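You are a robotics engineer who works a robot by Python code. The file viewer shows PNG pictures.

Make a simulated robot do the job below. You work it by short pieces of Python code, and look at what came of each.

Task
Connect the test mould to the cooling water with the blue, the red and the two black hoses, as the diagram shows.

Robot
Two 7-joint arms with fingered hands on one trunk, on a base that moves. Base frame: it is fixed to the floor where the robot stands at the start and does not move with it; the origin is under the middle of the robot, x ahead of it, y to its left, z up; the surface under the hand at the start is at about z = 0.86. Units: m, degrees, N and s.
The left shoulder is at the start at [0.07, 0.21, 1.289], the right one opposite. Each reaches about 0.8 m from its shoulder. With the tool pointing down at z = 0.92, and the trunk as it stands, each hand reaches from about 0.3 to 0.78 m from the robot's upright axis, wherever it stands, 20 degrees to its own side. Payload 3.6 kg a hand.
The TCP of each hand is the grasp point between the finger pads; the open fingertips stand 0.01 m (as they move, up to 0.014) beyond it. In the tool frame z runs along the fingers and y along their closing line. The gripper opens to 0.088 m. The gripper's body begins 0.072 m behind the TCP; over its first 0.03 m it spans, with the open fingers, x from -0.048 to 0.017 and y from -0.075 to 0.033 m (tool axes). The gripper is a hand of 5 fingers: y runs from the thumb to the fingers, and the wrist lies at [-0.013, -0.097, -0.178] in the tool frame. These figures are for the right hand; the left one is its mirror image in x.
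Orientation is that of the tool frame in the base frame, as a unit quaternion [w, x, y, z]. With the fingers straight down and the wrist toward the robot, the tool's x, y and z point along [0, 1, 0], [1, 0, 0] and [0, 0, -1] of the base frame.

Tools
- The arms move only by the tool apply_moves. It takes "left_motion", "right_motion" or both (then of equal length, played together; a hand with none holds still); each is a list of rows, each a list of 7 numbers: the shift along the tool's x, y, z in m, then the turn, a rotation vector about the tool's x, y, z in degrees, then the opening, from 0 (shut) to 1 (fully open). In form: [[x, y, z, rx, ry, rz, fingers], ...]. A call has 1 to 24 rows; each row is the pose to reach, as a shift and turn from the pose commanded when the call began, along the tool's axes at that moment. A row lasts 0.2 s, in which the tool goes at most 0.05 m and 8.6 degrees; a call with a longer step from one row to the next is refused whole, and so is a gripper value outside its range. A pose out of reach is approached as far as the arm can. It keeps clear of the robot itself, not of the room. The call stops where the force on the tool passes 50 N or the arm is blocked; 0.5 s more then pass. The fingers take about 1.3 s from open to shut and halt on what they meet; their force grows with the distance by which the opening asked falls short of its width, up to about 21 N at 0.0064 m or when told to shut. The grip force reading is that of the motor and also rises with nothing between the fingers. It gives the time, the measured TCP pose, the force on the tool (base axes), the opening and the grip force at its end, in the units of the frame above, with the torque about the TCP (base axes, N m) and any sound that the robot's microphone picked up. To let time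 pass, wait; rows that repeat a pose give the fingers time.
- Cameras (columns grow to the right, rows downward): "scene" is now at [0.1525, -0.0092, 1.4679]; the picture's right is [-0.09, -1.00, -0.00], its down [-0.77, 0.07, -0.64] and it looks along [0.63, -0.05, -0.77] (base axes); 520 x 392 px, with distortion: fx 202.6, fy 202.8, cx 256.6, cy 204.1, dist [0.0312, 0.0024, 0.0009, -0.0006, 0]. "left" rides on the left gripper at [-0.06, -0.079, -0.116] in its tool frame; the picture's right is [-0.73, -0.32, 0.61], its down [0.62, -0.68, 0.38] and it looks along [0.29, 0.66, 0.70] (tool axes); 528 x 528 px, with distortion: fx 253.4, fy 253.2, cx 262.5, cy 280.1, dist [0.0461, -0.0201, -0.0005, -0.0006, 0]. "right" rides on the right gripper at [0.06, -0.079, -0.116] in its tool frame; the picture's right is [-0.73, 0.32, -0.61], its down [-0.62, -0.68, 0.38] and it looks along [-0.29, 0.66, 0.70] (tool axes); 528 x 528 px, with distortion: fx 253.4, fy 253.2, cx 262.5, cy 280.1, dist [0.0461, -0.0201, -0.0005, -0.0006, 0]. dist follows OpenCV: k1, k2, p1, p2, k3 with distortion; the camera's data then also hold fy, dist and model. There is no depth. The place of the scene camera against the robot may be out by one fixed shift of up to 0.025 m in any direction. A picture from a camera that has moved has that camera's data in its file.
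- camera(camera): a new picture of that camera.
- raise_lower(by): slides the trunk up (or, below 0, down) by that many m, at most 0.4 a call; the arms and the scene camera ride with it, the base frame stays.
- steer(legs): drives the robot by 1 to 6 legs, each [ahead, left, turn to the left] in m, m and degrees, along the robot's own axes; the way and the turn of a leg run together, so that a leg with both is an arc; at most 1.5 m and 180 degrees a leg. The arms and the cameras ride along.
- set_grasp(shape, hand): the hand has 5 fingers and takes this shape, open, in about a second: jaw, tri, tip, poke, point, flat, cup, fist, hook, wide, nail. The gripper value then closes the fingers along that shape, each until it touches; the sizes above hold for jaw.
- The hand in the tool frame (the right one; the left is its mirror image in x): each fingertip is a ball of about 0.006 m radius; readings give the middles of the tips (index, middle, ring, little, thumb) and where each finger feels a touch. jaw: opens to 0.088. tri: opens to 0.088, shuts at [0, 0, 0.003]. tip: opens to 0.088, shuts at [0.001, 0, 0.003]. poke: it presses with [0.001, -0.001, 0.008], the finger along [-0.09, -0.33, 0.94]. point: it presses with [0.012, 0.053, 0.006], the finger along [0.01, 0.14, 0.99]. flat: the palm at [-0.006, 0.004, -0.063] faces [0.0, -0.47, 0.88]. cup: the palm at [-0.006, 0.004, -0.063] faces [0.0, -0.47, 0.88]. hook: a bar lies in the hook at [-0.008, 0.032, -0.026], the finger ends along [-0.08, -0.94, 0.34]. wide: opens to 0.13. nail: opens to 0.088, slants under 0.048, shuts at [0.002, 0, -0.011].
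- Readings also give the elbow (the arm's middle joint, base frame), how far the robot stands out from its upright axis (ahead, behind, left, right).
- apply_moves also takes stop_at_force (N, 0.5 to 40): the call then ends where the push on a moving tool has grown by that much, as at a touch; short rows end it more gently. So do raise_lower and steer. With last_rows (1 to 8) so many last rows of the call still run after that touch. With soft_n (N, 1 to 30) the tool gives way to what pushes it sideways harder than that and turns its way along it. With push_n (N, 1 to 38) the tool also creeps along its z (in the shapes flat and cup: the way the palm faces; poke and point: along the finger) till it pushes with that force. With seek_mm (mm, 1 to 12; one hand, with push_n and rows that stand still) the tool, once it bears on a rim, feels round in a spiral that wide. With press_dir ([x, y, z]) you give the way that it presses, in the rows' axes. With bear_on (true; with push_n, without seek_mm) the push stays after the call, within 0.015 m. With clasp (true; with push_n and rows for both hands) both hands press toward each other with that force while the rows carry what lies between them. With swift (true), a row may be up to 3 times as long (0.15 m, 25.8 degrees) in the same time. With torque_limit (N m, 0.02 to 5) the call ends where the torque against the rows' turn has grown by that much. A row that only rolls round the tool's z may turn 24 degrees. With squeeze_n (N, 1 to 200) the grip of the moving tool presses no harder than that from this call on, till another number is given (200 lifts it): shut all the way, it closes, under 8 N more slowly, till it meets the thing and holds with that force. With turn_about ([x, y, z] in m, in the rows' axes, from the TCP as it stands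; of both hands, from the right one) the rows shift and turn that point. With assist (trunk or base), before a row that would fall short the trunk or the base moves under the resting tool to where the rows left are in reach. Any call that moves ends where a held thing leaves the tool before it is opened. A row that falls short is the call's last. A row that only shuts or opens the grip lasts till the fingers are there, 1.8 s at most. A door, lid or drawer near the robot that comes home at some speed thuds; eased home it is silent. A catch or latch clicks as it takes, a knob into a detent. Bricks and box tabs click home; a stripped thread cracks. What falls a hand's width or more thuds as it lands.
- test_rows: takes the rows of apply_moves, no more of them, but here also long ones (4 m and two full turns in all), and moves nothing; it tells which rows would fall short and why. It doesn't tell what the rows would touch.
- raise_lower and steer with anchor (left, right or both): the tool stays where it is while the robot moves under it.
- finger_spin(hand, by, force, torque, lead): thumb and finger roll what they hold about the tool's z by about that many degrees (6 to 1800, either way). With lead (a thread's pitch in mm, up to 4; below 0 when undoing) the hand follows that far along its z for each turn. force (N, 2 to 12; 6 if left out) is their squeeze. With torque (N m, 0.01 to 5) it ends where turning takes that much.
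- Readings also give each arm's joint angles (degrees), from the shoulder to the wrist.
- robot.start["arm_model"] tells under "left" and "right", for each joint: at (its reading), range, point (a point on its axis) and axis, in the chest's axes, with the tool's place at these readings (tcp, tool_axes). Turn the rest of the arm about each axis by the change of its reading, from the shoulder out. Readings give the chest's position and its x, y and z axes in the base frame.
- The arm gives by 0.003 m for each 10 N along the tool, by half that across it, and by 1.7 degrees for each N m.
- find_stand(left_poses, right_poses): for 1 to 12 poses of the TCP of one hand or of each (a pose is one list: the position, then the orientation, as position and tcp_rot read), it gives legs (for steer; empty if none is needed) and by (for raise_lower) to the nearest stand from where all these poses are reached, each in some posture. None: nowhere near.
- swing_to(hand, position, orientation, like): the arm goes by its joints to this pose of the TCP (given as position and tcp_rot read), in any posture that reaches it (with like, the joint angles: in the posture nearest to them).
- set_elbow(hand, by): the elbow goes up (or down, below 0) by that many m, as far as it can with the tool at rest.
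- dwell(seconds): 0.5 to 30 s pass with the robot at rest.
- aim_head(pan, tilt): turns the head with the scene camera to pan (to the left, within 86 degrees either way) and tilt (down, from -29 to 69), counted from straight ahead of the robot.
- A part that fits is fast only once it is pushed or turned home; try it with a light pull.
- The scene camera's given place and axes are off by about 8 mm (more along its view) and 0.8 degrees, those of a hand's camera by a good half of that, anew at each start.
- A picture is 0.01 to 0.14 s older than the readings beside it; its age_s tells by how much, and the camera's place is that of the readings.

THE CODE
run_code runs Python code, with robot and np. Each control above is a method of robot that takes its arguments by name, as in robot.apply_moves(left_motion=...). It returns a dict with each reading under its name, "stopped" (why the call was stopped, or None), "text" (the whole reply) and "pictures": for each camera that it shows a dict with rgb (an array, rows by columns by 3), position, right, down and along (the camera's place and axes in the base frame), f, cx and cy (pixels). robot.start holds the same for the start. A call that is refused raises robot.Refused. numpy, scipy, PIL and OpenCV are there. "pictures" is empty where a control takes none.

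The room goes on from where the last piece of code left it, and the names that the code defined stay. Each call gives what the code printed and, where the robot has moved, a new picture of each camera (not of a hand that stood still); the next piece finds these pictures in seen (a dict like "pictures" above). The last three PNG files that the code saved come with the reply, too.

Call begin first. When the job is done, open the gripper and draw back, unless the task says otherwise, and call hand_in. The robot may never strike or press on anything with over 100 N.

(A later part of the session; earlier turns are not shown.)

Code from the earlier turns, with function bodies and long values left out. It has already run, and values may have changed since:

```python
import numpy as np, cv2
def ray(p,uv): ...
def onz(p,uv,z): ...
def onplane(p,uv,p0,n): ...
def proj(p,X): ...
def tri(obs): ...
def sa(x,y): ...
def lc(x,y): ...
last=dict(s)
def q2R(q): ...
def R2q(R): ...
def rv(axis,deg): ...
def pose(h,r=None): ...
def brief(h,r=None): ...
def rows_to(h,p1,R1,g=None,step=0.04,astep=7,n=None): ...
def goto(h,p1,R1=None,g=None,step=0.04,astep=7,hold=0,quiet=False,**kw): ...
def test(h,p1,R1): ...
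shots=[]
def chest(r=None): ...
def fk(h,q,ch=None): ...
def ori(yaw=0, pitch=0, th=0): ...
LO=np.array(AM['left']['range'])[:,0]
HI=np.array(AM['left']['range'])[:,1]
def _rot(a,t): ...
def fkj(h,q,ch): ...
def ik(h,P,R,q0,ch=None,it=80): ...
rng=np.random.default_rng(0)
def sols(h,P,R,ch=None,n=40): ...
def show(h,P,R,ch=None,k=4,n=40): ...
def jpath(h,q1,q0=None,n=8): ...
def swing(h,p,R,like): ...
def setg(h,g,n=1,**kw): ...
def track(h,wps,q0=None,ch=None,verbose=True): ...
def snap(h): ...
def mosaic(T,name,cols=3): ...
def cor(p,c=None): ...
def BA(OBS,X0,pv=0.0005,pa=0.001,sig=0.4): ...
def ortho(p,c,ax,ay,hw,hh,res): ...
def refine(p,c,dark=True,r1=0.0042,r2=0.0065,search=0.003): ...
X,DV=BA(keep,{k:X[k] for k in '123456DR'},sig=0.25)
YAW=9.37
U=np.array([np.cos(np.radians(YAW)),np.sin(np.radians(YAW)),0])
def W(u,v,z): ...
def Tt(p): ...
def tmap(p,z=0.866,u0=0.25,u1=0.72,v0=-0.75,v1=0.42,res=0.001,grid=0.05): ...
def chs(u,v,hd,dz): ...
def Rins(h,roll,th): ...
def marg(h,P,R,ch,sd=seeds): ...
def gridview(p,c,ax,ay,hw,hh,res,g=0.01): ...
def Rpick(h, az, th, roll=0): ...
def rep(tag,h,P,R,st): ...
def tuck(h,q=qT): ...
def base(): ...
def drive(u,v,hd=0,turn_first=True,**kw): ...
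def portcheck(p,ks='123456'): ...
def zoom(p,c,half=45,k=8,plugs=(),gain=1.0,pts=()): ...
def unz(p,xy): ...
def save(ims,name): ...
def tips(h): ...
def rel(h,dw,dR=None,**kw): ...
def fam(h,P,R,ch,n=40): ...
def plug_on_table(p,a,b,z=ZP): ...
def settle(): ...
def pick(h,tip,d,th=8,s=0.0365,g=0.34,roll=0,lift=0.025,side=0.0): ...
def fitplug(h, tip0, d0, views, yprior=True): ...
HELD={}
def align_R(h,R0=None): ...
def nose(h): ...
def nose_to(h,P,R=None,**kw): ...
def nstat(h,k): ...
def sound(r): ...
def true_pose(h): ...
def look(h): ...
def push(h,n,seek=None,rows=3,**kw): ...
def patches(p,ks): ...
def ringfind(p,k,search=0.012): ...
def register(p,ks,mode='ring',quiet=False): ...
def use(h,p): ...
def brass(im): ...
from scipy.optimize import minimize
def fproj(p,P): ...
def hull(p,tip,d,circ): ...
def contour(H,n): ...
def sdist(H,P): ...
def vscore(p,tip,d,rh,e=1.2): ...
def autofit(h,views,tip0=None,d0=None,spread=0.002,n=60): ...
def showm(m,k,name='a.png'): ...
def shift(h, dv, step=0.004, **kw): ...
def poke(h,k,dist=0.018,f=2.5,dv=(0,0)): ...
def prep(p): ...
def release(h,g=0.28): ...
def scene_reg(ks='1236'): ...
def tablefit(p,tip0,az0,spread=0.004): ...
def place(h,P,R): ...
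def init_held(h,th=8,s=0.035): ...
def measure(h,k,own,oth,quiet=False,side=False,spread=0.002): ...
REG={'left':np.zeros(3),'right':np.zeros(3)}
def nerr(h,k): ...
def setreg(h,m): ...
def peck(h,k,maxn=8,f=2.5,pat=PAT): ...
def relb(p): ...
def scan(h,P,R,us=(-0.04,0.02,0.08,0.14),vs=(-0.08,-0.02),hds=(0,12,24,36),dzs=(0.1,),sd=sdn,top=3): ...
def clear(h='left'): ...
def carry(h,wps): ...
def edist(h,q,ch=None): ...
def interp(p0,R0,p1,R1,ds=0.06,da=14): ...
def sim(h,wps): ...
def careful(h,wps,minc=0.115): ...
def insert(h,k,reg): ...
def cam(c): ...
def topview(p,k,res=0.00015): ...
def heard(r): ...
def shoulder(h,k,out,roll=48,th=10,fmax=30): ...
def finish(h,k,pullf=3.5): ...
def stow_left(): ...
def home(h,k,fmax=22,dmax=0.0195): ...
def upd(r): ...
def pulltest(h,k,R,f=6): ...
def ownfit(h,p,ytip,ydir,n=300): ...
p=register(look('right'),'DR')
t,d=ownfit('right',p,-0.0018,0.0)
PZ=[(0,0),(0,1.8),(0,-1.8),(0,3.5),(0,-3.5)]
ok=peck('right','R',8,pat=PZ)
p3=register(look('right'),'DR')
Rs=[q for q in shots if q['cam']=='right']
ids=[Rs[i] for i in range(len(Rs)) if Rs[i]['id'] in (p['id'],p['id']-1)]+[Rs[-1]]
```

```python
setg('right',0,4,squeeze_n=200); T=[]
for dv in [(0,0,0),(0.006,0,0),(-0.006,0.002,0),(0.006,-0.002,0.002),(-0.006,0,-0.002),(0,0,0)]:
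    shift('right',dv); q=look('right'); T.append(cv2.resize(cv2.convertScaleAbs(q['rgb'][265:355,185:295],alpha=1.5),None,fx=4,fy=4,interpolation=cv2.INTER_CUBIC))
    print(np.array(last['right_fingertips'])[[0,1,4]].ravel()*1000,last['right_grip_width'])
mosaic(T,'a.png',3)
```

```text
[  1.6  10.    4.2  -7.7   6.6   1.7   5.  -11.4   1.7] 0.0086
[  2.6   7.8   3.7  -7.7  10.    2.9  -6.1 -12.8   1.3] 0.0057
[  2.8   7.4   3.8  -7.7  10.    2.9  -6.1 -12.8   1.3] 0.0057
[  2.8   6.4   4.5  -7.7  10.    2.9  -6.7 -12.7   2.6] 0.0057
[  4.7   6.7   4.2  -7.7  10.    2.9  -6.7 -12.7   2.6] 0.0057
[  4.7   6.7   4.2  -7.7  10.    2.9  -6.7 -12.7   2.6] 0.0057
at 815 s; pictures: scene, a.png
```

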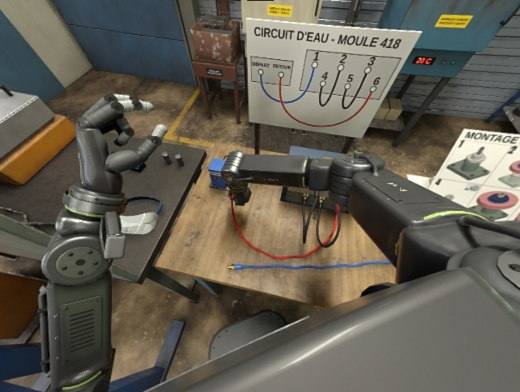

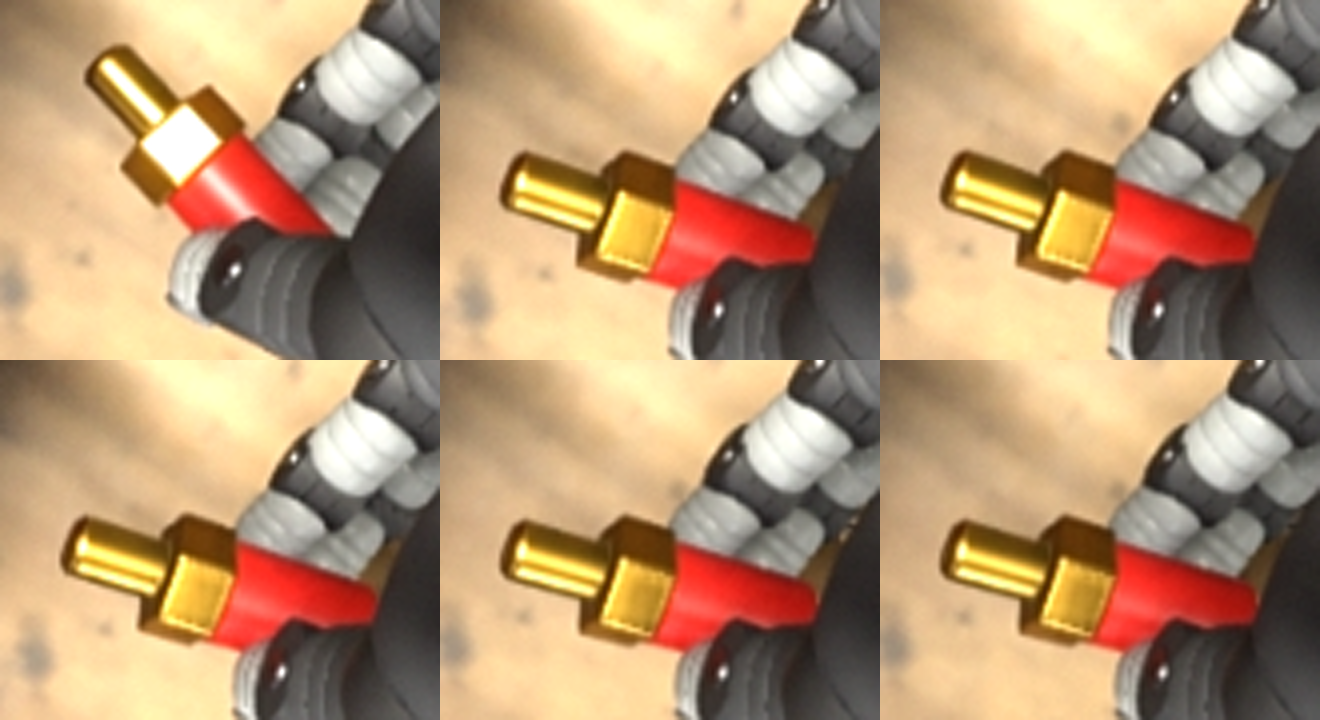

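```python
import inspect
print(brief())
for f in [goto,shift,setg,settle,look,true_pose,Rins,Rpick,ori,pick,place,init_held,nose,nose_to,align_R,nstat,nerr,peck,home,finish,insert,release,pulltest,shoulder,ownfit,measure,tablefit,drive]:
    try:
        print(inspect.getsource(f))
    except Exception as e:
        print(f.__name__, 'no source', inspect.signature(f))
```

```text
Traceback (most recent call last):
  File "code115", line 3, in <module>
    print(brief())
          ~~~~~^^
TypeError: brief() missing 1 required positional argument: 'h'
at 815 s; pictures: none, as the robot has not moved
```

```python
import inspect
print(brief('right'))
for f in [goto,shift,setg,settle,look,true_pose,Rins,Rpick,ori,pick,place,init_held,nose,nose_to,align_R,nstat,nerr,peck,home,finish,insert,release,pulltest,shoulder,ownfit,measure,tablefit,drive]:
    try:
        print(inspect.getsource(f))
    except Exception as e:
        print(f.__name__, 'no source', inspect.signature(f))
```

```text
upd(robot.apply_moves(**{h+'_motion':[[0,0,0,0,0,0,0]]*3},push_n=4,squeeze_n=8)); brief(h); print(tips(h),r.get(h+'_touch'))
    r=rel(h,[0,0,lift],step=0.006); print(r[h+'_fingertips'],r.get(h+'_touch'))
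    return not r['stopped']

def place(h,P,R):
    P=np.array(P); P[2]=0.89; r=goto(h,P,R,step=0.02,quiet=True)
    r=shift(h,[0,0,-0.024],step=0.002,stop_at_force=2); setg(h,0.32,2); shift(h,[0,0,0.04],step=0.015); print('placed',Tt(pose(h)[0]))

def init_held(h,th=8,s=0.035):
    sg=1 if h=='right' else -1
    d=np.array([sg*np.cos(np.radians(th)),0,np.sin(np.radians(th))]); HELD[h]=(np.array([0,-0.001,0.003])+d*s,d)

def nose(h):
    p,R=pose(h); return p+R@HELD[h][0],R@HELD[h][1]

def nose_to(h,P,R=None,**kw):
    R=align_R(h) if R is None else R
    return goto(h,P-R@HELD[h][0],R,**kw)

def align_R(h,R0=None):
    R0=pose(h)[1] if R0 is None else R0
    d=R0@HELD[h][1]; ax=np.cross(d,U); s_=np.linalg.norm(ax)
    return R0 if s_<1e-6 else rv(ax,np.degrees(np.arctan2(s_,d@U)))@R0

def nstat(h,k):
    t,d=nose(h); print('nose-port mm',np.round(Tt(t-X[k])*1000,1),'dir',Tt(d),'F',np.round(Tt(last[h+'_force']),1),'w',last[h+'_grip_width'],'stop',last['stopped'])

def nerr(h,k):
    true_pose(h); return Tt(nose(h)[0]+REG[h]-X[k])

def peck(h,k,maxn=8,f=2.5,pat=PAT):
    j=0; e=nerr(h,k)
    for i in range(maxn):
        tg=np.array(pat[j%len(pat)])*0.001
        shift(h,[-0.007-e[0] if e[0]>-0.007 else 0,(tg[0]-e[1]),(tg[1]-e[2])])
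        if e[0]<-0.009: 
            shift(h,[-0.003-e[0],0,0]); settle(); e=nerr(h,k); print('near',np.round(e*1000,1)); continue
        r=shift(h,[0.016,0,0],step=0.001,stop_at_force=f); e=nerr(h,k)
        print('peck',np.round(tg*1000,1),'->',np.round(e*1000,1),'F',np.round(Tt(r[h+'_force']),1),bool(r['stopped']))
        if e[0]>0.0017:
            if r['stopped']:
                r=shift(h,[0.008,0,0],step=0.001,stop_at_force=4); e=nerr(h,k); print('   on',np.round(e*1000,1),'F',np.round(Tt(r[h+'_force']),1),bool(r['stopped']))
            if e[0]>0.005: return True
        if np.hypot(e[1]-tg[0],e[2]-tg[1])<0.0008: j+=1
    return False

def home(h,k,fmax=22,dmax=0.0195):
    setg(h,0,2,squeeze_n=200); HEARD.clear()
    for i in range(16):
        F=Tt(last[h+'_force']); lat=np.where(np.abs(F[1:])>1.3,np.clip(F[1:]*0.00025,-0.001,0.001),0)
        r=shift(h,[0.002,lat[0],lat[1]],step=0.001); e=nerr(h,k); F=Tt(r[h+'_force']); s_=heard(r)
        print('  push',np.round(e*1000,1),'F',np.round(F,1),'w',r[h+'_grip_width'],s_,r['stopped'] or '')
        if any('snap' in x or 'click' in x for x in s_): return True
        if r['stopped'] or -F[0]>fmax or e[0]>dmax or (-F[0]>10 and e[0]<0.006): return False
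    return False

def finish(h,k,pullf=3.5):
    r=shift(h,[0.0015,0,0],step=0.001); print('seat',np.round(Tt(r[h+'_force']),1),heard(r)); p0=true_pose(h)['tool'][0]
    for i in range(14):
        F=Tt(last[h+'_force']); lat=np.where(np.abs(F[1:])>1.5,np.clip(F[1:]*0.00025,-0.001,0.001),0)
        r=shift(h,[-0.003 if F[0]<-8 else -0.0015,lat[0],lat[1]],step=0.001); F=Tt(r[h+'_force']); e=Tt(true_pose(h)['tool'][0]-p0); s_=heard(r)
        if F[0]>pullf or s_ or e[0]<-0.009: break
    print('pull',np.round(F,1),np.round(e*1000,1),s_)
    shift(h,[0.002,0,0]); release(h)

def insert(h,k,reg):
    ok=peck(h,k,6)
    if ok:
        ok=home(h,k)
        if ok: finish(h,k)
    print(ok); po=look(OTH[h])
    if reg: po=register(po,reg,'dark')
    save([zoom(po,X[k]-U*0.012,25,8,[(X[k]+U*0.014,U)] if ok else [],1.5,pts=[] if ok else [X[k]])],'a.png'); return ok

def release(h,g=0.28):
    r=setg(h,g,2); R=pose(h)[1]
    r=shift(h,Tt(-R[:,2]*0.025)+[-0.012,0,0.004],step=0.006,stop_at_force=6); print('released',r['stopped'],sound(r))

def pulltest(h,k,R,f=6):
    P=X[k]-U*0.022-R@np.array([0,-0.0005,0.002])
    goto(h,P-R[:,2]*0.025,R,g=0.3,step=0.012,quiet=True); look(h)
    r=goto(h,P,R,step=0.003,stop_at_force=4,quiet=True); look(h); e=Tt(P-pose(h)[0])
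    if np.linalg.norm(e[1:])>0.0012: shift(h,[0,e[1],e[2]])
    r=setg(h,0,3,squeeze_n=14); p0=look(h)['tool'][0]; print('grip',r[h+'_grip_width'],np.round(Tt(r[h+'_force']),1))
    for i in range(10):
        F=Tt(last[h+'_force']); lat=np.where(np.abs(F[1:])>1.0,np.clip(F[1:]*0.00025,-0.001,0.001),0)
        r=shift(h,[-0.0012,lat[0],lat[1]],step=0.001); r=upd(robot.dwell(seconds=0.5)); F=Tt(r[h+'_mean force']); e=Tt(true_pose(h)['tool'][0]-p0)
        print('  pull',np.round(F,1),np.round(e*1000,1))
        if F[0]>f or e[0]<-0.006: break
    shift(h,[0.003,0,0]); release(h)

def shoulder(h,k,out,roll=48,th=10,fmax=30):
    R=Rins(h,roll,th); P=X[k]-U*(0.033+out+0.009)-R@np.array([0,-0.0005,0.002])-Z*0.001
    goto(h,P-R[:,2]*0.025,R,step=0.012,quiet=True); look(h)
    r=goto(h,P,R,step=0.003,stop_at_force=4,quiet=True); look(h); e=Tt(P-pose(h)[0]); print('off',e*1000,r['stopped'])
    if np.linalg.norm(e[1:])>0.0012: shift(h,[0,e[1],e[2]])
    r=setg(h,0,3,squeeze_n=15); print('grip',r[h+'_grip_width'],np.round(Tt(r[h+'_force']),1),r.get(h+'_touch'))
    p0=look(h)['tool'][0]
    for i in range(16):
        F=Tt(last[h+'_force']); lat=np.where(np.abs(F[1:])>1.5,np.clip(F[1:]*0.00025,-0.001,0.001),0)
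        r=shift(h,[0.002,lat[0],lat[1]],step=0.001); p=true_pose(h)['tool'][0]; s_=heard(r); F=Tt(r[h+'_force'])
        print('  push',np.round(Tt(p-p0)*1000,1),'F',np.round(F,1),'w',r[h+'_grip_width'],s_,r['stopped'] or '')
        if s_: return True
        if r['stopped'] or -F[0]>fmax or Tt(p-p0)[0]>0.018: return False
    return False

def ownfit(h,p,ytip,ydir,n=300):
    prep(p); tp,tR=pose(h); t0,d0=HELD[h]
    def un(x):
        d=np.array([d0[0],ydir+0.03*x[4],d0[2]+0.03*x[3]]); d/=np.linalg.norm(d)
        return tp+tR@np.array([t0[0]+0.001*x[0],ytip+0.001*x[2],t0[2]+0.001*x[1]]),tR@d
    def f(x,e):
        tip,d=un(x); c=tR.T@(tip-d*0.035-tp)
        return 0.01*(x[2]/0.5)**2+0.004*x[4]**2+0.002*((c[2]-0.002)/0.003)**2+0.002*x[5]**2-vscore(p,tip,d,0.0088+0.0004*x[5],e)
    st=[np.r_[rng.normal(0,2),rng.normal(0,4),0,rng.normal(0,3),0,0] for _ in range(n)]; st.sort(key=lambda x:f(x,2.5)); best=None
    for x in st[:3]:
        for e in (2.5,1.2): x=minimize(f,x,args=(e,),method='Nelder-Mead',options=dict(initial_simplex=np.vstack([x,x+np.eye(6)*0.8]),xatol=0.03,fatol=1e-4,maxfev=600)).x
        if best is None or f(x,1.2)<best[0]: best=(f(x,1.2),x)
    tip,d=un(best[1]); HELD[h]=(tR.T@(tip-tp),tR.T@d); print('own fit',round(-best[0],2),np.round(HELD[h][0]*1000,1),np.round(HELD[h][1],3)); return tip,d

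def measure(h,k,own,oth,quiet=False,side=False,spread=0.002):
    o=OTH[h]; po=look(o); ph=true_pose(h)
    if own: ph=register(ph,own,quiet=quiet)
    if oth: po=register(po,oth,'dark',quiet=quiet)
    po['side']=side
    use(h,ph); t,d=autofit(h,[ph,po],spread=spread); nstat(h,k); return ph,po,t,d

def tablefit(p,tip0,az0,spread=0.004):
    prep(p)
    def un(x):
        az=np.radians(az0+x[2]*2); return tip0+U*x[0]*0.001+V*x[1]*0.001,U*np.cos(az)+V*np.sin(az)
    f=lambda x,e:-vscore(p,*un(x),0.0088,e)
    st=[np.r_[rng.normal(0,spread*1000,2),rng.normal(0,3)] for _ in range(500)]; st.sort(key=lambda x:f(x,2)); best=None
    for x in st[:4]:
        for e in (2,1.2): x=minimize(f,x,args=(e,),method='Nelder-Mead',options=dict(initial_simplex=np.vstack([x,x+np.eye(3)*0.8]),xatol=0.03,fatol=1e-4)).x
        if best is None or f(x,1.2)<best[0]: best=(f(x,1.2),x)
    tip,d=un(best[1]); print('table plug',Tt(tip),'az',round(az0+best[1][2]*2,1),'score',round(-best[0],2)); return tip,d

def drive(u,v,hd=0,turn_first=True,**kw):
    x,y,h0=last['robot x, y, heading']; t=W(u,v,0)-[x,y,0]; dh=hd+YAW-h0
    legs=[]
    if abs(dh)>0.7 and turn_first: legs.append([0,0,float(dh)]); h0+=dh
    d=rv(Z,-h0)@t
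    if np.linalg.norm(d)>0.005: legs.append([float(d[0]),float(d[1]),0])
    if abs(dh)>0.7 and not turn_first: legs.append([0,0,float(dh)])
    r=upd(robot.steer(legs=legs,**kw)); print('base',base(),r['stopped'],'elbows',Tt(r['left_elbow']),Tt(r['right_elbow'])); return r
at 815 s; pictures: none, as the robot has not moved
```

```python
brief('right')
ph=look('right'); ps=cam('scene') if False else None
from PIL import Image
Image.fromarray(ph['rgb']).resize((1056,1056)).save('a.png')
```

```text
right p [0.5456 0.2783 0.9397] F [-0.2, -0.4, -0.4] T [0.03, 0.0, 0.0] w 0.0057 gf 20.6 q [55.0, 25.5, -82.5, 74.6, -125.4, 71.1, -0.1] stop None
at 816 s; pictures: scene, a.png
```

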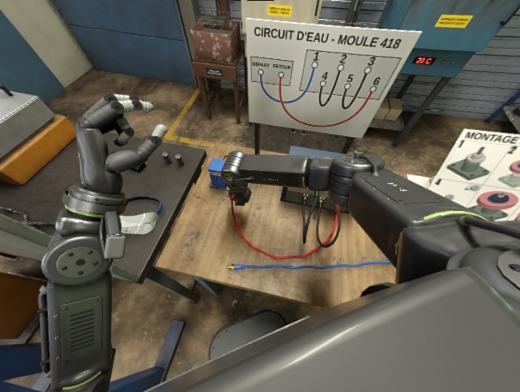

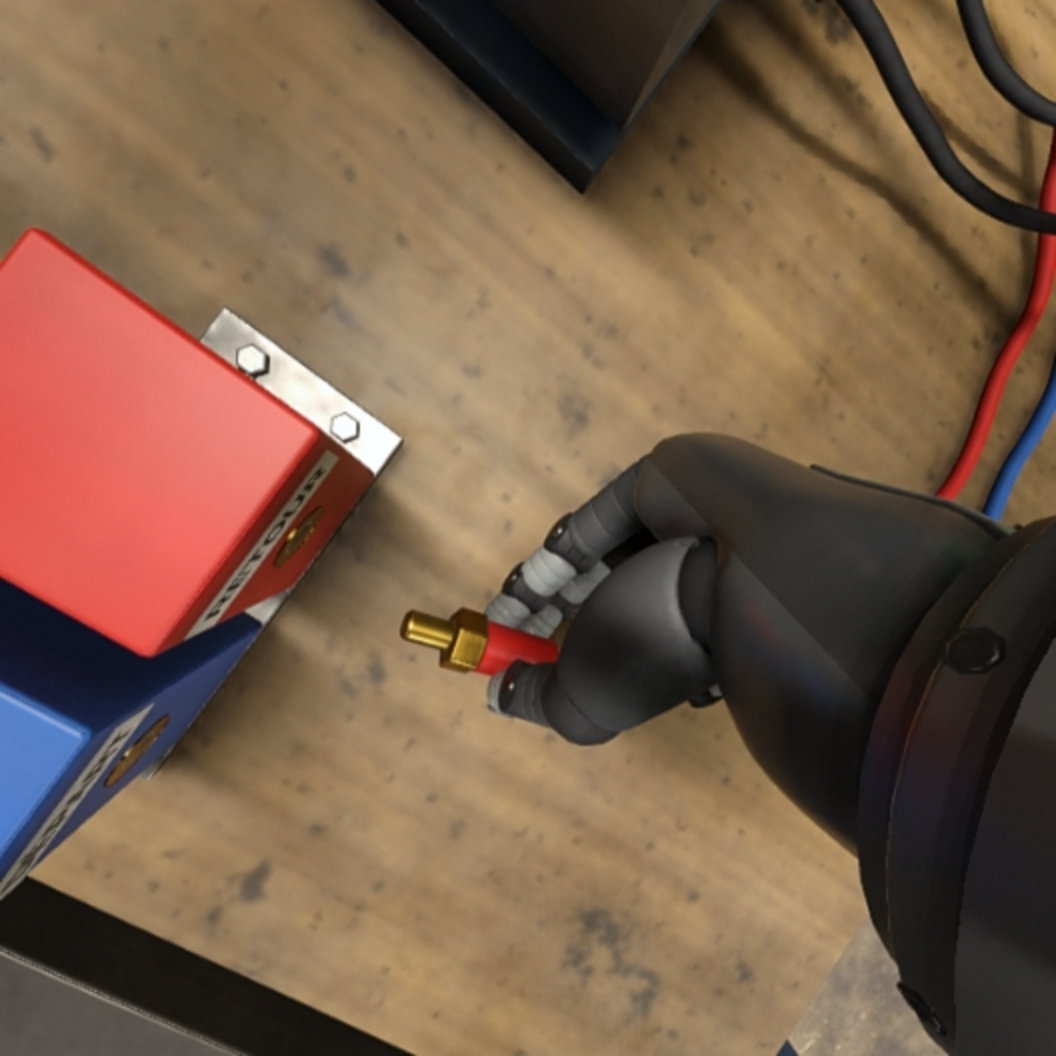

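```python
print(np.array(last['right_fingertips'])*1000, last.get('right_touch'))
print(HELD['right'])
save([zoom(ph,pose('right')[0]+U*0.012,60,8,[nose('right')],1.3)],'a.png')
```

```text
[[  4.7   6.7   4.2]
 [ -7.7  10.    2.9]
 [-20.8  -3.6 -54.8]
 [-30.4  -4.8 -58.7]
 [ -6.7 -12.7   2.6]] [[0.0033, 0.0047, 0.0033], [-0.0074, 0.0062, 0.0031], None, None, [-0.0054, -0.0092, 0.002]]
(array([ 0.0329, -0.002 ,  0.0152]), array([0.9204, 0.0036, 0.391 ]))
at 816 s; pictures: a.png
```

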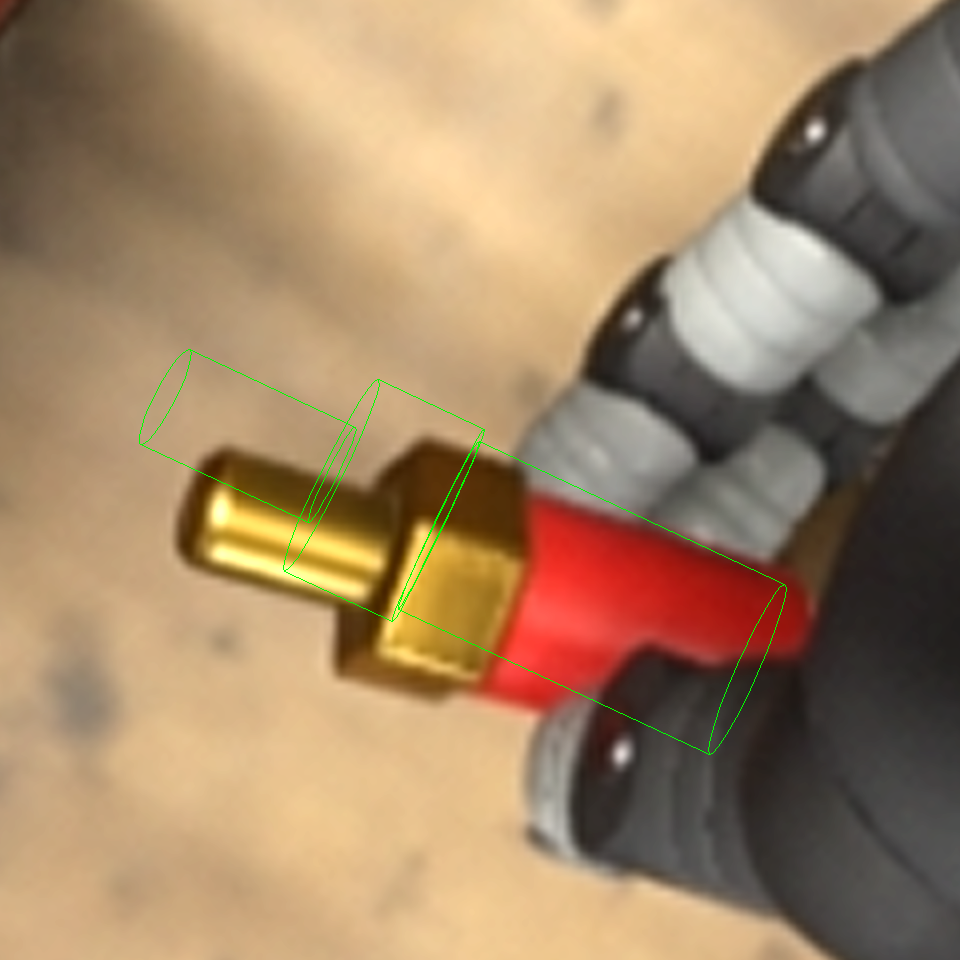

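```python
print(base(), Tt(pose('left')[0]), last['left_joint angles'], REG)
```

```text
[ 0.062  -0.0304 32.73  ] [0.4036 0.2037 1.3738] [2.4, 11.6, -20.1, 137.6, 62.2, -13.9, -1.0] {'left': array([-0.0005,  0.0005, -0.0003]), 'right': array([-0.0008, -0.0003,  0.0007])}
at 816 s; pictures: none, as the robot has not moved
```

```python
pR,RR=pose('right')
track('right',interp(pR,RR,W(0.56,0.05,0.99),RR))
for wp in [[(W(0.46,0.17,1.2),ori(YAW-10,60,0)),(W(0.50,0.17,1.02),ori(YAW-35,40,0))],
           [(W(0.46,0.17,1.2),ori(YAW-10,60,0)),(W(0.53,0.17,1.02),ori(YAW-30,35,0))]]:
    sim('left',wp); print()
```

```text
[  54.   35.  -82.   87. -126.   73.    3.] m8 elb [ 0.52 -0.09  1.24] wr [0.51 0.19 1.15]
   [  53.   44.  -82.   98. -126.   74.    5.] m7 elb [ 0.53 -0.14  1.25] wr [0.51 0.14 1.17]
   [  52.   53.  -82.  108. -125.   74.    5.] m7 elb [ 0.53 -0.18  1.27] wr [0.51 0.1  1.19]
   [  2.  14. -23. 135.  57. -15.  -6.] clear 0.159 [-0.    0.26  1.09]
   [  0.  13. -25. 133.  49. -18. -11.] clear 0.169 [-0.01  0.25  1.09]
   [ -1.  11. -27. 130.  40. -22. -16.] clear 0.183 [-0.01  0.24  1.09]
   [ -3.   8. -29. 126.  30. -25. -21.] clear 0.202 [-0.    0.21  1.08]
   [  4.  16. -34. 119.  40. -22. -22.] clear 0.175 [0.   0.27 1.09]
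   [ 13.  24. -43. 110.  51. -17. -25.] clear 0.128 [0.02 0.32 1.11]
   [ 29.  30. -62. 100.  72.  -8. -34.] clear 0.104 [0.05 0.38 1.15]
   [ 31.  26. -63.  88. 106. -16. -70.] clear 0.098 [0.08 0.37 1.15]

   [  2.  14. -23. 135.  57. -15.  -6.] clear 0.159 [-0.    0.26  1.09]
   [  0.  13. -25. 133.  49. -18. -11.] clear 0.169 [-0.01  0.25  1.09]
   [ -1.  11. -27. 130.  40. -22. -16.] clear 0.183 [-0.01  0.24  1.09]
   [ -3.   8. -29. 126.  30. -25. -21.] clear 0.202 [-0.    0.21  1.08]
   [  3.  13. -33. 118.  37. -25. -22.] clear 0.183 [0.01 0.25 1.09]
   [ 11.  17. -38. 109.  44. -24. -24.] clear 0.160 [0.03 0.29 1.1 ]
   [ 20.  19. -47.  99.  55. -22. -28.] clear 0.135 [0.06 0.32 1.12]
   [ 30.  19. -56.  86.  71. -21. -39.] clear 0.113 [0.1  0.34 1.14]

at 816 s; pictures: none, as the robot has not moved
```

```python
q=track('right',interp(pR,RR,W(0.56,0.05,0.99),RR),verbose=False)
for hd in (26,20,14,8):
    q=track('right',[(W(0.56,0.05,0.99),RR)],q,chs(0.062,-0.03,hd,0.1))
for hd in (20,14,8):
    ch=chs(0.062,-0.04,hd,0.1)
    for P,R in [(W(0.52,0.17,1.02),ori(YAW-35,35,0)),(W(0.55,0.175,1.02),ori(YAW-50,35,0))]:
        o=sols('left',P,R,ch,20)
        res=[(round(edist('left',q_,ch)[0],3),round(m),np.round(q_).astype(int).tolist()) for m,q_,pts in o if m>5 and q_[0]>-20 and q_[1]<80 and q_[2]<0]
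        res.sort(reverse=True); print(hd,res[:2])
```

```text
[  55.   43.  -82.  102. -125.   76.    2.] m5 elb [ 0.52 -0.19  1.25] wr [0.51 0.1  1.19]
   [  57.   35.  -83.   97. -125.   78.   -2.] m3 elb [ 0.5  -0.19  1.25] wr [0.51 0.1  1.19]
   [  58.   26.  -84.   91. -125.   78.   -6.] m3 elb [ 0.48 -0.19  1.24] wr [0.51 0.1  1.19]
   [  59.   18.  -85.   84. -124.   78.  -10.] m3 elb [ 0.46 -0.19  1.24] wr [0.51 0.1  1.19]
20 [(np.float64(0.143), 36, [6, 14, -17, 97, 70, -45, -57]), (np.float64(0.122), 44, [10, 24, -28, 97, -105, 35, 128])]
20 [(np.float64(0.126), 19, [19, 11, -14, 78, -99, 62, 106]), (np.float64(0.053), 38, [38, 34, -61, 78, 126, -32, -84])]
14 [(np.float64(0.046), 43, [35, 51, -72, 101, -59, -2, 111]), (np.float64(0.044), 43, [36, 52, -73, 101, 111, 2, -58])]
14 [(np.float64(0.116), 23, [14, 18, -12, 84, 85, -58, -72]), (np.float64(0.101), 29, [16, 24, -20, 84, -88, 52, 108])]
8 [(np.float64(0.141), 37, [-6, 18, -2, 105, -109, 44, 123]), (np.float64(0.053), 39, [15, 54, -49, 105, 69, -4, -22])]
8 [(np.float64(0.102), 28, [8, 26, -11, 90, -89, 53, 109]), (np.float64(0.042), 41, [21, 46, -43, 89, 123, -29, -81])]
at 816 s; pictures: none, as the robot has not moved
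```

```python
ph=look('right'); prep(ph); tp,tR=pose('right')
def fitray(p,h,c0,ydir,n=150,t0=None):
    # grip centre (tool) fixed in y, direction's y fixed
    prep(p); tp,tR=pose(h)
    def un(x):
        d=np.array([1,0,0.35+0.04*x[2]]); d*=np.sqrt(1-ydir**2)/np.linalg.norm(d); d[1]=ydir
        c=np.array([c0[0],c0[1],c0[2]+0.001*x[1]]); tip=c+d*(0.036+0.001*x[0])
        return tip,d,c
    def f(x,e):
        t,d,c=un(x); return 0.002*x[3]**2-vscore(p,tp+tR@t,tR@d,0.0088+0.0004*x[3],e)
    st=[np.r_[rng.normal(0,2),rng.normal(0,3),rng.normal(0,5),0] for _ in range(n)]; st.sort(key=lambda x:f(x,2.5)); best=None
    for x in st[:3]:
        for e in (2.5,1.2): x=minimize(f,x,args=(e,),method='Nelder-Mead',options=dict(initial_simplex=np.vstack([x,x+np.eye(4)*0.8]),xatol=0.03,fatol=1e-4,maxfev=400)).x
        if best is None or f(x,1.2)<best[0]: best=(f(x,1.2),x)
    t,d,c=un(best[1]); return -best[0],t,d,c,best[1]
res=[]
ft=np.array(last['right_fingertips'])
for yd in (-0.05,-0.12,-0.19,-0.26,-0.33):
    sc,t,d,c,x=fitray(ph,'right',[-0.007,-0.0014,0.0027],yd); res.append((t,d))
    dist=[np.linalg.norm(np.cross(f_-t,d)) for f_ in ft[[0,1,4]]]
    print(yd,round(sc,3),np.round(t*1000,1),np.round(d,3),np.round(c*1000,1),np.round(x[3],1),'tip dist',np.round(np.array(dist)*1000,1),'s',np.round([(t-f_)@d*1000 for f_ in ft[[0,1,4]]],1))
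save([zoom(ph,tp+tR@np.array([0.012,-0.005,0.008]),40,6,[(tp+tR@t,tR@d)],1.3) for t,d in res[::2]],'a.png')
```

```text
-0.05 0.312 [25.8 -3.3 21.2] [ 0.864 -0.05   0.501] [-7.  -1.4  2.2] 1.1 tip dist [ 9.6 11.4 11.9] s [27.2 38.7 36.3]
-0.12 0.369 [26.9 -6.  17.6] [ 0.881 -0.12   0.458] [-7.  -1.4 -0. ] 0.7 tip dist [ 9.7 11.8 11.6] s [27.2 39.1 34.9]
-0.19 0.397 [28.3 -8.6 12.9] [ 0.928 -0.19   0.32 ] [-7.  -1.4  0.7] 0.6 tip dist [10.3 11.4 11.4] s [27.6 40.2 34.1]
-0.26 0.422 [ 29.1 -11.3   7.9] [ 0.945 -0.26   0.199] [-7.  -1.4  0.3] 0.1 tip dist [11.1 11.3 11.1] s [28.4 41.3 33.4]
-0.33 0.419 [ 29.9 -14.3   2.6] [ 0.939 -0.33   0.094] [-7.  -1.4 -1.1] -0.6 tip dist [12.4 11.4 11. ] s [30.4 43.3 33.6]
at 816 s; pictures: scene, a.png
```

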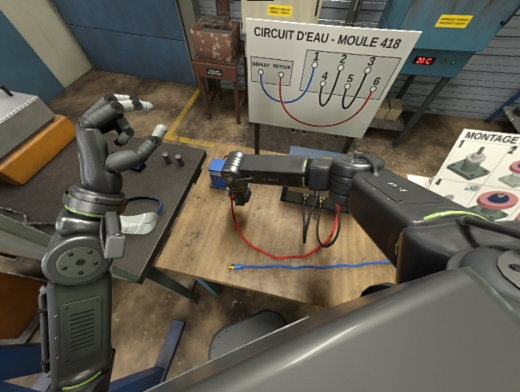

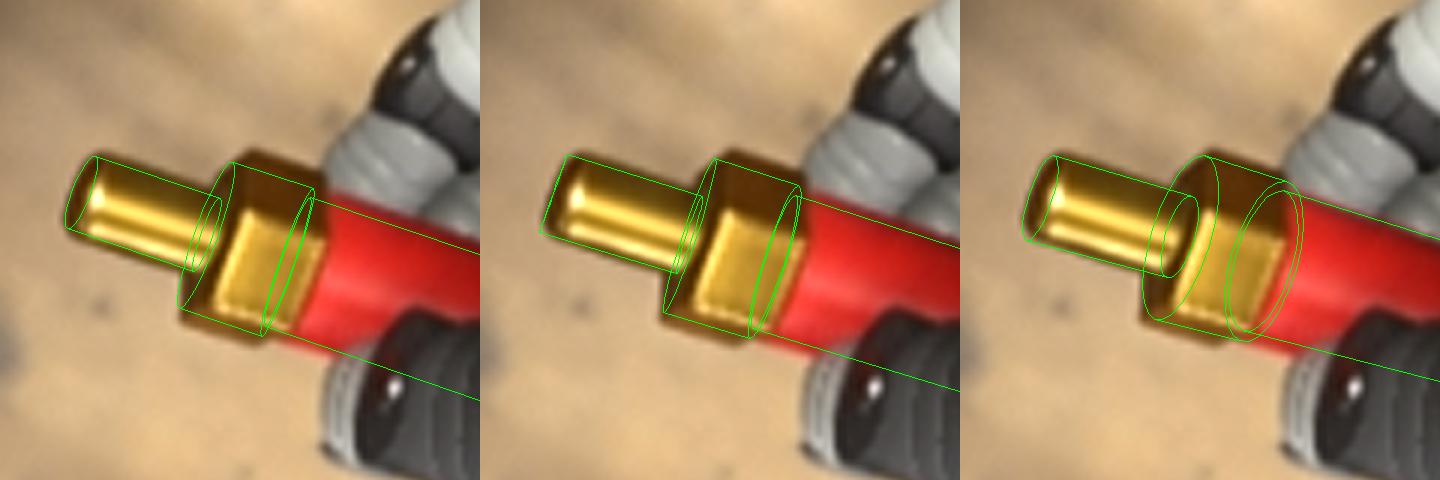

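```python
def ownfit2(h,p,n=200,rr=0.0112,wf=0.01):
    prep(p); tp,tR=pose(h); t0,d0=HELD[h]; ft=np.array(last[h+'_fingertips'])[[0,1,4]]
    a=np.cross(d0,[0,0,1.]); a/=np.linalg.norm(a); b=np.cross(d0,a)
    def un(x):
        d=d0+(a*x[3]+b*x[4])*0.03; return t0+x[:3]*0.001,d/np.linalg.norm(d)
    def f(x,e):
        t,d=un(x); dist=np.linalg.norm(np.cross(ft-t,d),axis=1)
        c=t+d*((ft.mean(0)-t)@d)
        pen=wf*np.sum(((dist-dist.mean())/0.0005)**2)+0.003*((dist.mean()-rr)/0.0005)**2+0.003*((c[2]-ft[:,2].mean()+0.001)/0.002)**2+0.002*x[5]**2
        return pen-vscore(p,tp+tR@t,tR@d,0.0088+0.0004*x[5],e)
    st=[np.zeros(6)]+[np.r_[rng.normal(0,1.5,3),rng.normal(0,1.5,2),0] for _ in range(n)]; st.sort(key=lambda x:f(x,2.5)); best=None
    for x in st[:3]:
        for e in (2.5,1.2): x=minimize(f,x,args=(e,),method='Nelder-Mead',options=dict(initial_simplex=np.vstack([x,x+np.eye(6)*0.8]),xatol=0.03,fatol=1e-4,maxfev=600)).x
        if best is None or f(x,1.2)<best[0]: best=(f(x,1.2),x)
    t,d=un(best[1]); HELD[h]=(t,d); dist=np.linalg.norm(np.cross(ft-t,d),axis=1)
    print('own2',round(vscore(p,tp+tR@t,tR@d,0.0088+0.0004*best[1][5],1.2),2),np.round(t*1000,1),np.round(d,3),'tipdist',np.round(dist*1000,1),'tips x',np.round(ft[:,0]*1000,1))
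    return tp+tR@t,tR@d
HELD['right']=res[3]
t,d=ownfit2('right',ph); nstat('right','R')
Ra=align_R('right'); Pn=X['R']-U*0.022
track('right',interp(*pose('right'),Pn-Ra@HELD['right'][0],Ra))
print('tool axes in table',np.round([Tt(Ra[:,i]) for i in range(3)],2))
```

```text
own2 0.42 [ 29.1 -11.5   7.5] [ 0.945 -0.266  0.19 ] tipdist [11.1 11.2 11.1] tips x [ 4.7 -7.7 -5.5]
nose-port mm [-37.9   2.1  14.6] dir [0.9574 0.2569 0.1316] F [-0.3  0.5  0.4] w 0.0057 stop None
   [  55.   23.  -80.   68. -122.   72.    2.] m9 elb [ 0.5  -0.03  1.23] wr [0.53 0.24 1.13]
   [  55.   20.  -78.   61. -118.   72.    4.] m9 elb [ 0.49 -0.02  1.22] wr [0.54 0.25 1.13]
tool axes in table [[ 0.95 -0.33 -0.02]
 [-0.27 -0.74 -0.62]
 [ 0.19  0.59 -0.78]]
at 816 s; pictures: none, as the robot has not moved
```

```python
r=nose_to('right',Pn,Ra,step=0.004,astep=3,stop_at_force=4)
ph=look('right'); ph2=register(ph,'RD'); use('right',ph2)
t,d=ownfit2('right',ph2); nstat('right','R')
save([zoom(ph2,t,50,8,[(t,d)],1.3,pts=[X['R'],X['D']])],'a.png')
```

```text
right p [0.5586 0.286  0.9287] F [0.3, 0.3, -0.3] T [0.03, -0.01, -0.01] w 0.0057 gf 20.6 q [56.3, 20.9, -81.7, 62.4, -115.4, 70.1, 4.7] stop None
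reg right [ -0.2  -1.4 -23.4] res px [ 0.1  0.1 -0.1 -0.1]
own2 0.37 [ 29.3 -11.6   7.6] [ 0.943 -0.269  0.197] tipdist [11.1 11.2 11.2] tips x [ 4.7 -7.7 -5.5]
nose-port mm [-21.7  -1.5 -25.1] dir [ 0.9999  0.0116 -0.0069] F [ 0.5  0.1 -0.2] w 0.0057 stop None
at 819 s; pictures: scene, right, a.png
```

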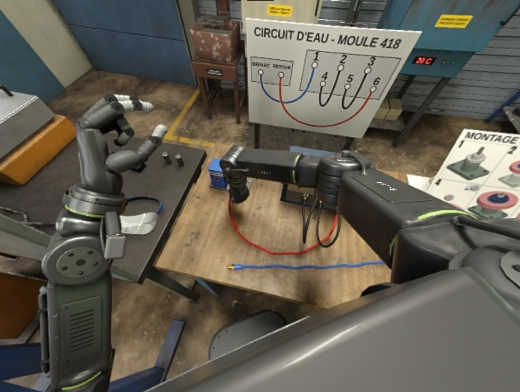

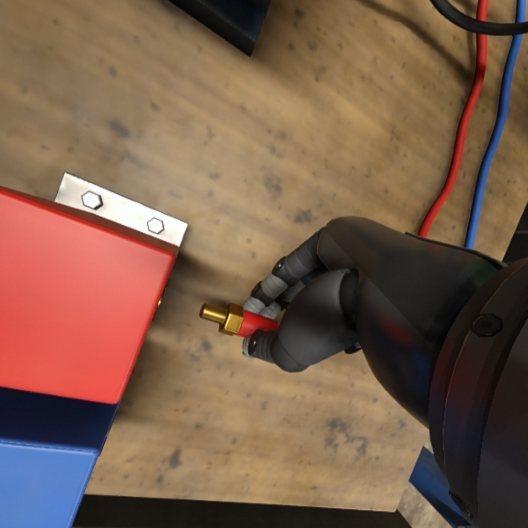

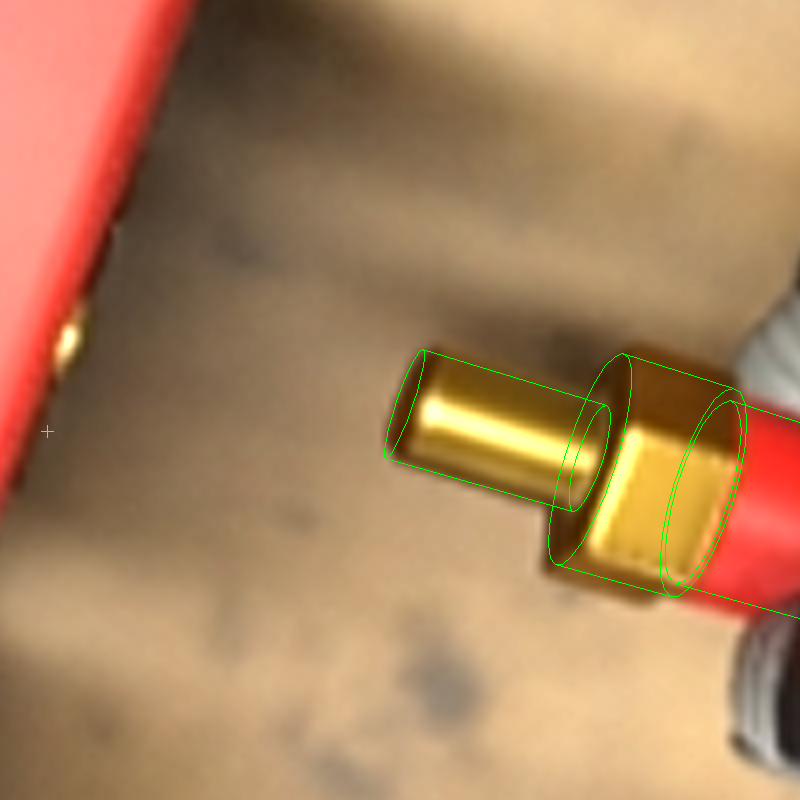

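```python
def aim(h,k,tg,tol=0.0006,n=5):
    for i in range(n):
        settle(); e=nerr(h,k); dv=np.array(tg)-e
        if np.hypot(dv[1],dv[2])<tol and abs(dv[0])<0.002: break
        shift(h,dv*(1.0 if np.linalg.norm(dv)>0.004 else 0.6),step=0.003,stop_at_force=3)
    return e
def peck2(h,k,pat,f=2.5):
    for a,b in pat:
        e=nerr(h,k)
        if e[0]>-0.003: shift(h,[-0.005-e[0],0,0])
        e0=aim(h,k,[-0.004,a*0.001,b*0.001])
        r=shift(h,[0.012,0,0],step=0.001,stop_at_force=f); e=nerr(h,k)
        print('peck',(a,b),'from',np.round(e0*1000,1),'->',np.round(e*1000,1),'F',np.round(Tt(r[h+'_force']),1),bool(r['stopped']))
        if e[0]>0.0017:
            if r['stopped']:
                r=shift(h,[0.008,0,0],step=0.001,stop_at_force=4); e=nerr(h,k); print('   on',np.round(e*1000,1),'F',np.round(Tt(r[h+'_force']),1),bool(r['stopped']))
            if e[0]>0.005: return True
    return False
print(nerr('right','R')*1000)
ok=peck2('right','R',[(0,0),(0,2),(0,-2)])
ph=look('right'); H0=HELD['right']; t,d=ownfit2('right',ph); HELD['right']=H0
save([zoom(ph,t,40,10,[(t,d)],1.3,pts=[X['R']-REG['right']])],'a.png')
```

```text
[-22.3792  -0.2447  -1.0149]
peck (0, 0) from [-4.6  0.3  0.6] -> [-1.8  0.2 -0.4] F [ 0.4 -0.2 -1.5] True
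peck (0, 2) from [-2.3 -0.3  2.3] -> [-3.3 -0.7  2. ] F [-2.  -0.6 -1.6] True
peck (0, -2) from [-3.7 -0.1 -1.5] -> [-2.8  0.9  0.1] F [-1.3  0.1 -0.8] True
own2 0.04 [ 30.8 -10.3  -0.4] [ 0.937 -0.296  0.188] tipdist [10.9 10.7 11. ] tips x [ 9.2 -9.4 -7.4]
at 838 s; pictures: scene, right, a.png
```

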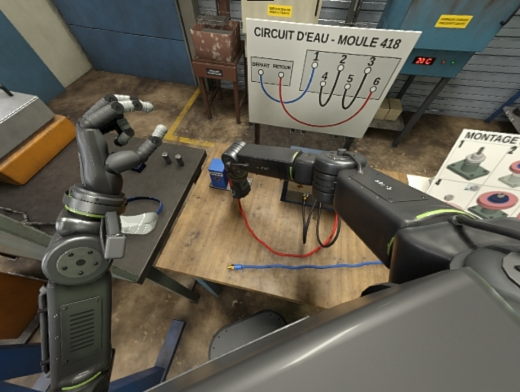

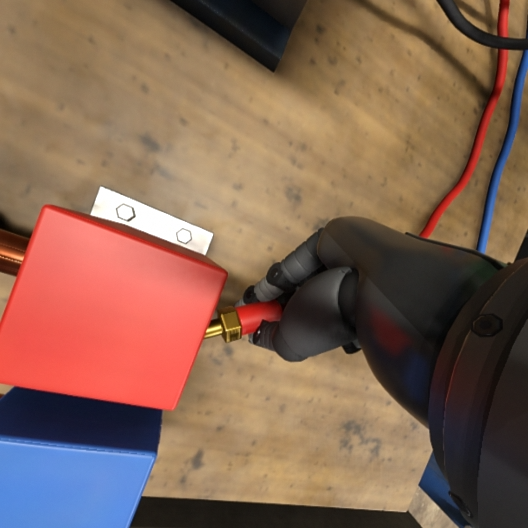

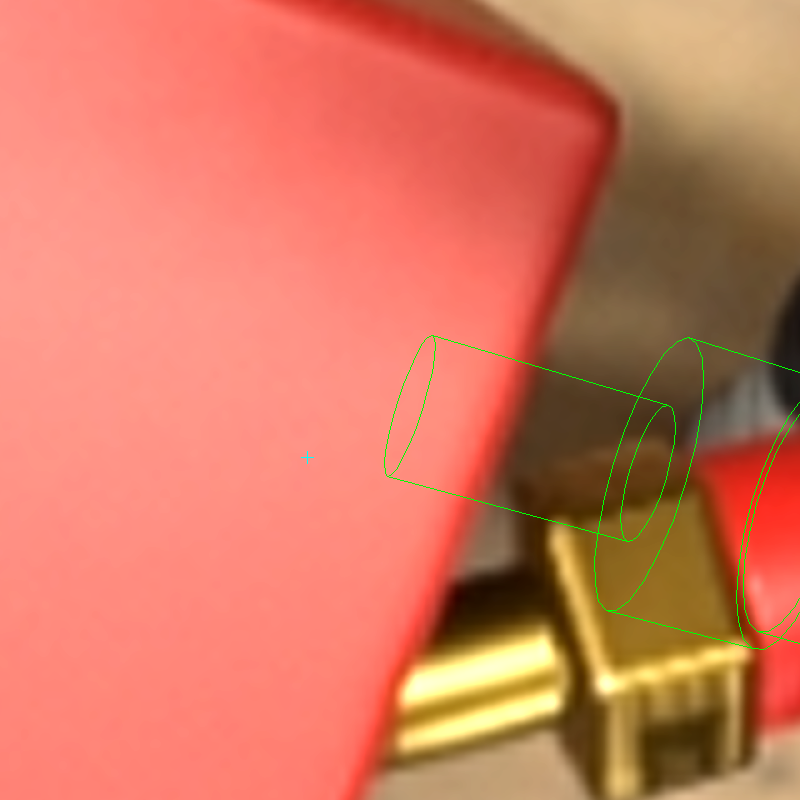

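```python
r=shift('right',[-0.035,0,0],step=0.005)
r=setg('right',0,2,squeeze_n=14)
ph=look('right'); print(np.array(last['right_fingertips'])[[0,1,4]]*1000,last.get('right_touch'),last['right_grip_width'])
q0=last['right_joint angles']
for (u,v) in [(0.55,0.15),(0.52,0.12),(0.50,0.17)]:
    for az in (20,40,60,80):
        R=Rpick('right',az,7); q=track('right',interp(*pose('right'),W(u,v,0.872),R),verbose=False)
        print(u,v,az,None if q is None else (np.round(q).astype(int).tolist(),round(np.min(np.minimum(q-LO,HI-q)))))
save([zoom(ph,pose('right')[0]+U*0.012,55,8,[],1.3)],'a.png')
```

```text
[[  8.7   2.6   2.4]
 [-11.9   1.    2.1]
 [ -6.8  -6.4   0.9]] [[0.0069, 0.0034, -0.0103], None, None, None, [-0.0047, -0.0075, -0.0077]] 0.0001
0.55 0.15 20 ([62, -4, -125, 39, -106, 81, -16], 0)
0.55 0.15 40 ([62, 5, -117, 56, -127, 81, -22], 0)
0.55 0.15 60 ([60, 12, -115, 68, -142, 78, -32], 3)
0.55 0.15 80 ([63, 17, -119, 76, -151, 69, -40], 12)
0.52 0.12 20 ([67, 2, -129, 58, -105, 81, -3], 0)
0.52 0.12 40 ([66, 8, -126, 70, -123, 81, -11], 0)
0.52 0.12 60 ([62, 16, -119, 79, -143, 81, -24], 0)
0.52 0.12 80 ([62, 21, -121, 86, -155, 74, -35], 7)
0.5 0.17 20 ([64, -9, -132, 43, -98, 81, -8], 0)
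0.5 0.17 40 ([64, -2, -126, 58, -118, 81, -14], 0)
0.5 0.17 60 ([61, 6, -119, 70, -138, 81, -25], 0)
0.5 0.17 80 ([62, 12, -120, 79, -150, 75, -36], 6)
at 844 s; pictures: scene, right, a.png
```

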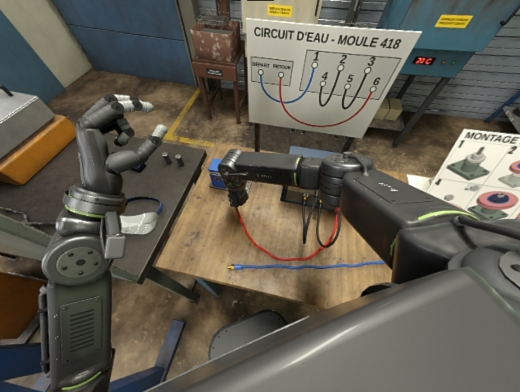

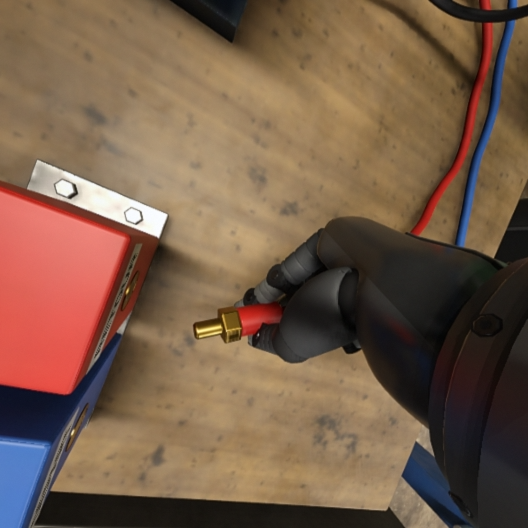

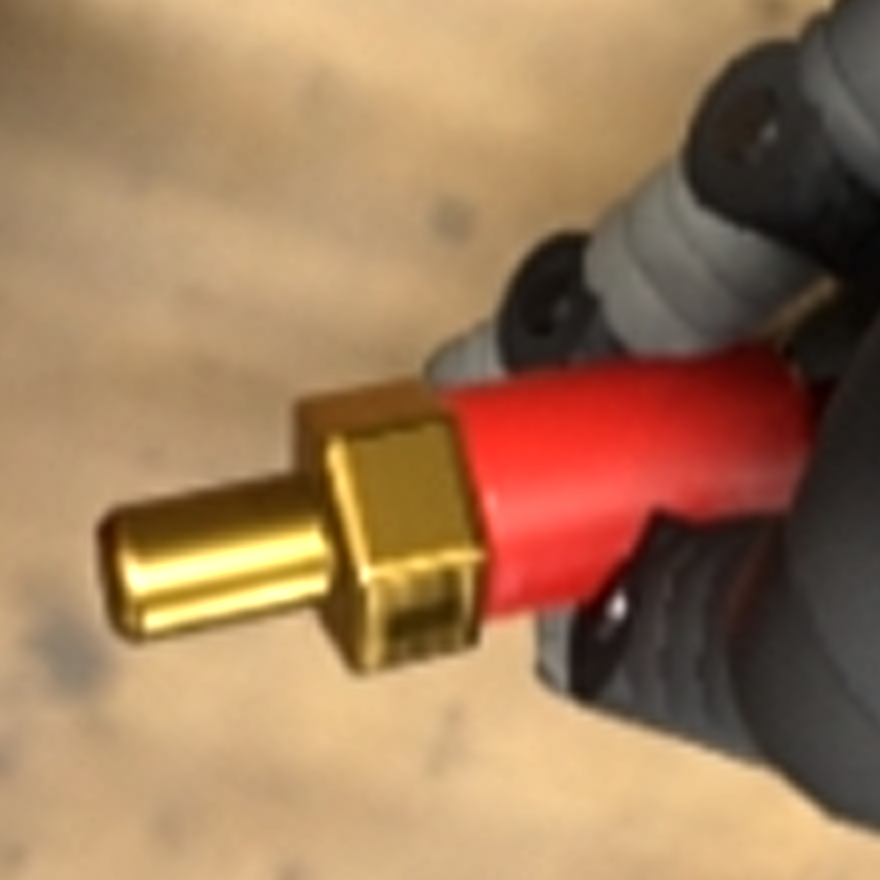

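```python
R=Rpick('right',45,5,12); P=W(0.55,0.16,0.89)
track('right',interp(*pose('right'),P,R))
r=goto('right',P,R,step=0.015,astep=6,stop_at_force=6)
if not r['stopped']:
    r=shift('right',[0,0,-0.024],step=0.002,stop_at_force=2); print(tips('right'),r['stopped'])
    setg('right',0.36,3); r=shift('right',[0,0,0.045],step=0.012)
ph=look('right'); print(last.get('right_touch'))
```

```text
[  57.   20.  -86.   64. -118.   73.   -2.] m8 elb [ 0.49 -0.01  1.23] wr [0.52 0.26 1.12]
   [  58.   18.  -91.   64. -120.   75.  -10.] m6 elb [ 0.49 -0.01  1.23] wr [0.51 0.26 1.11]
   [  59.   17.  -95.   64. -123.   76.  -18.] m5 elb [0.49 0.   1.24] wr [0.49 0.26 1.1 ]
   [  60.   16. -100.   65. -126.   77.  -25.] m4 elb [0.49 0.01 1.24] wr [0.47 0.26 1.09]
   [  61.   15. -104.   66. -130.   78.  -32.] m3 elb [0.48 0.01 1.24] wr [0.45 0.26 1.08]
right p [0.5168 0.247  0.8912] F [-0.8, 0.2, -0.5] T [0.04, -0.01, 0.0] w 0.0001 gf 13.5 q [68.2, 12.2, -118.1, 67.6, -120.0, 71.7, -26.2] stop None
[[0.5561 0.1651 0.8681]
 [0.543  0.1527 0.8665]
 [0.5397 0.1589 0.8701]] stopped in row 12 (right hand): the force on the tool changed by as much as was asked; the commanded pose now lies on the row's line, as far along as the tool got
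[[0.0049, 0.0251, 0.0099], [-0.0109, 0.02, 0.0098], None, None, None]
at 854 s; pictures: scene, right
```

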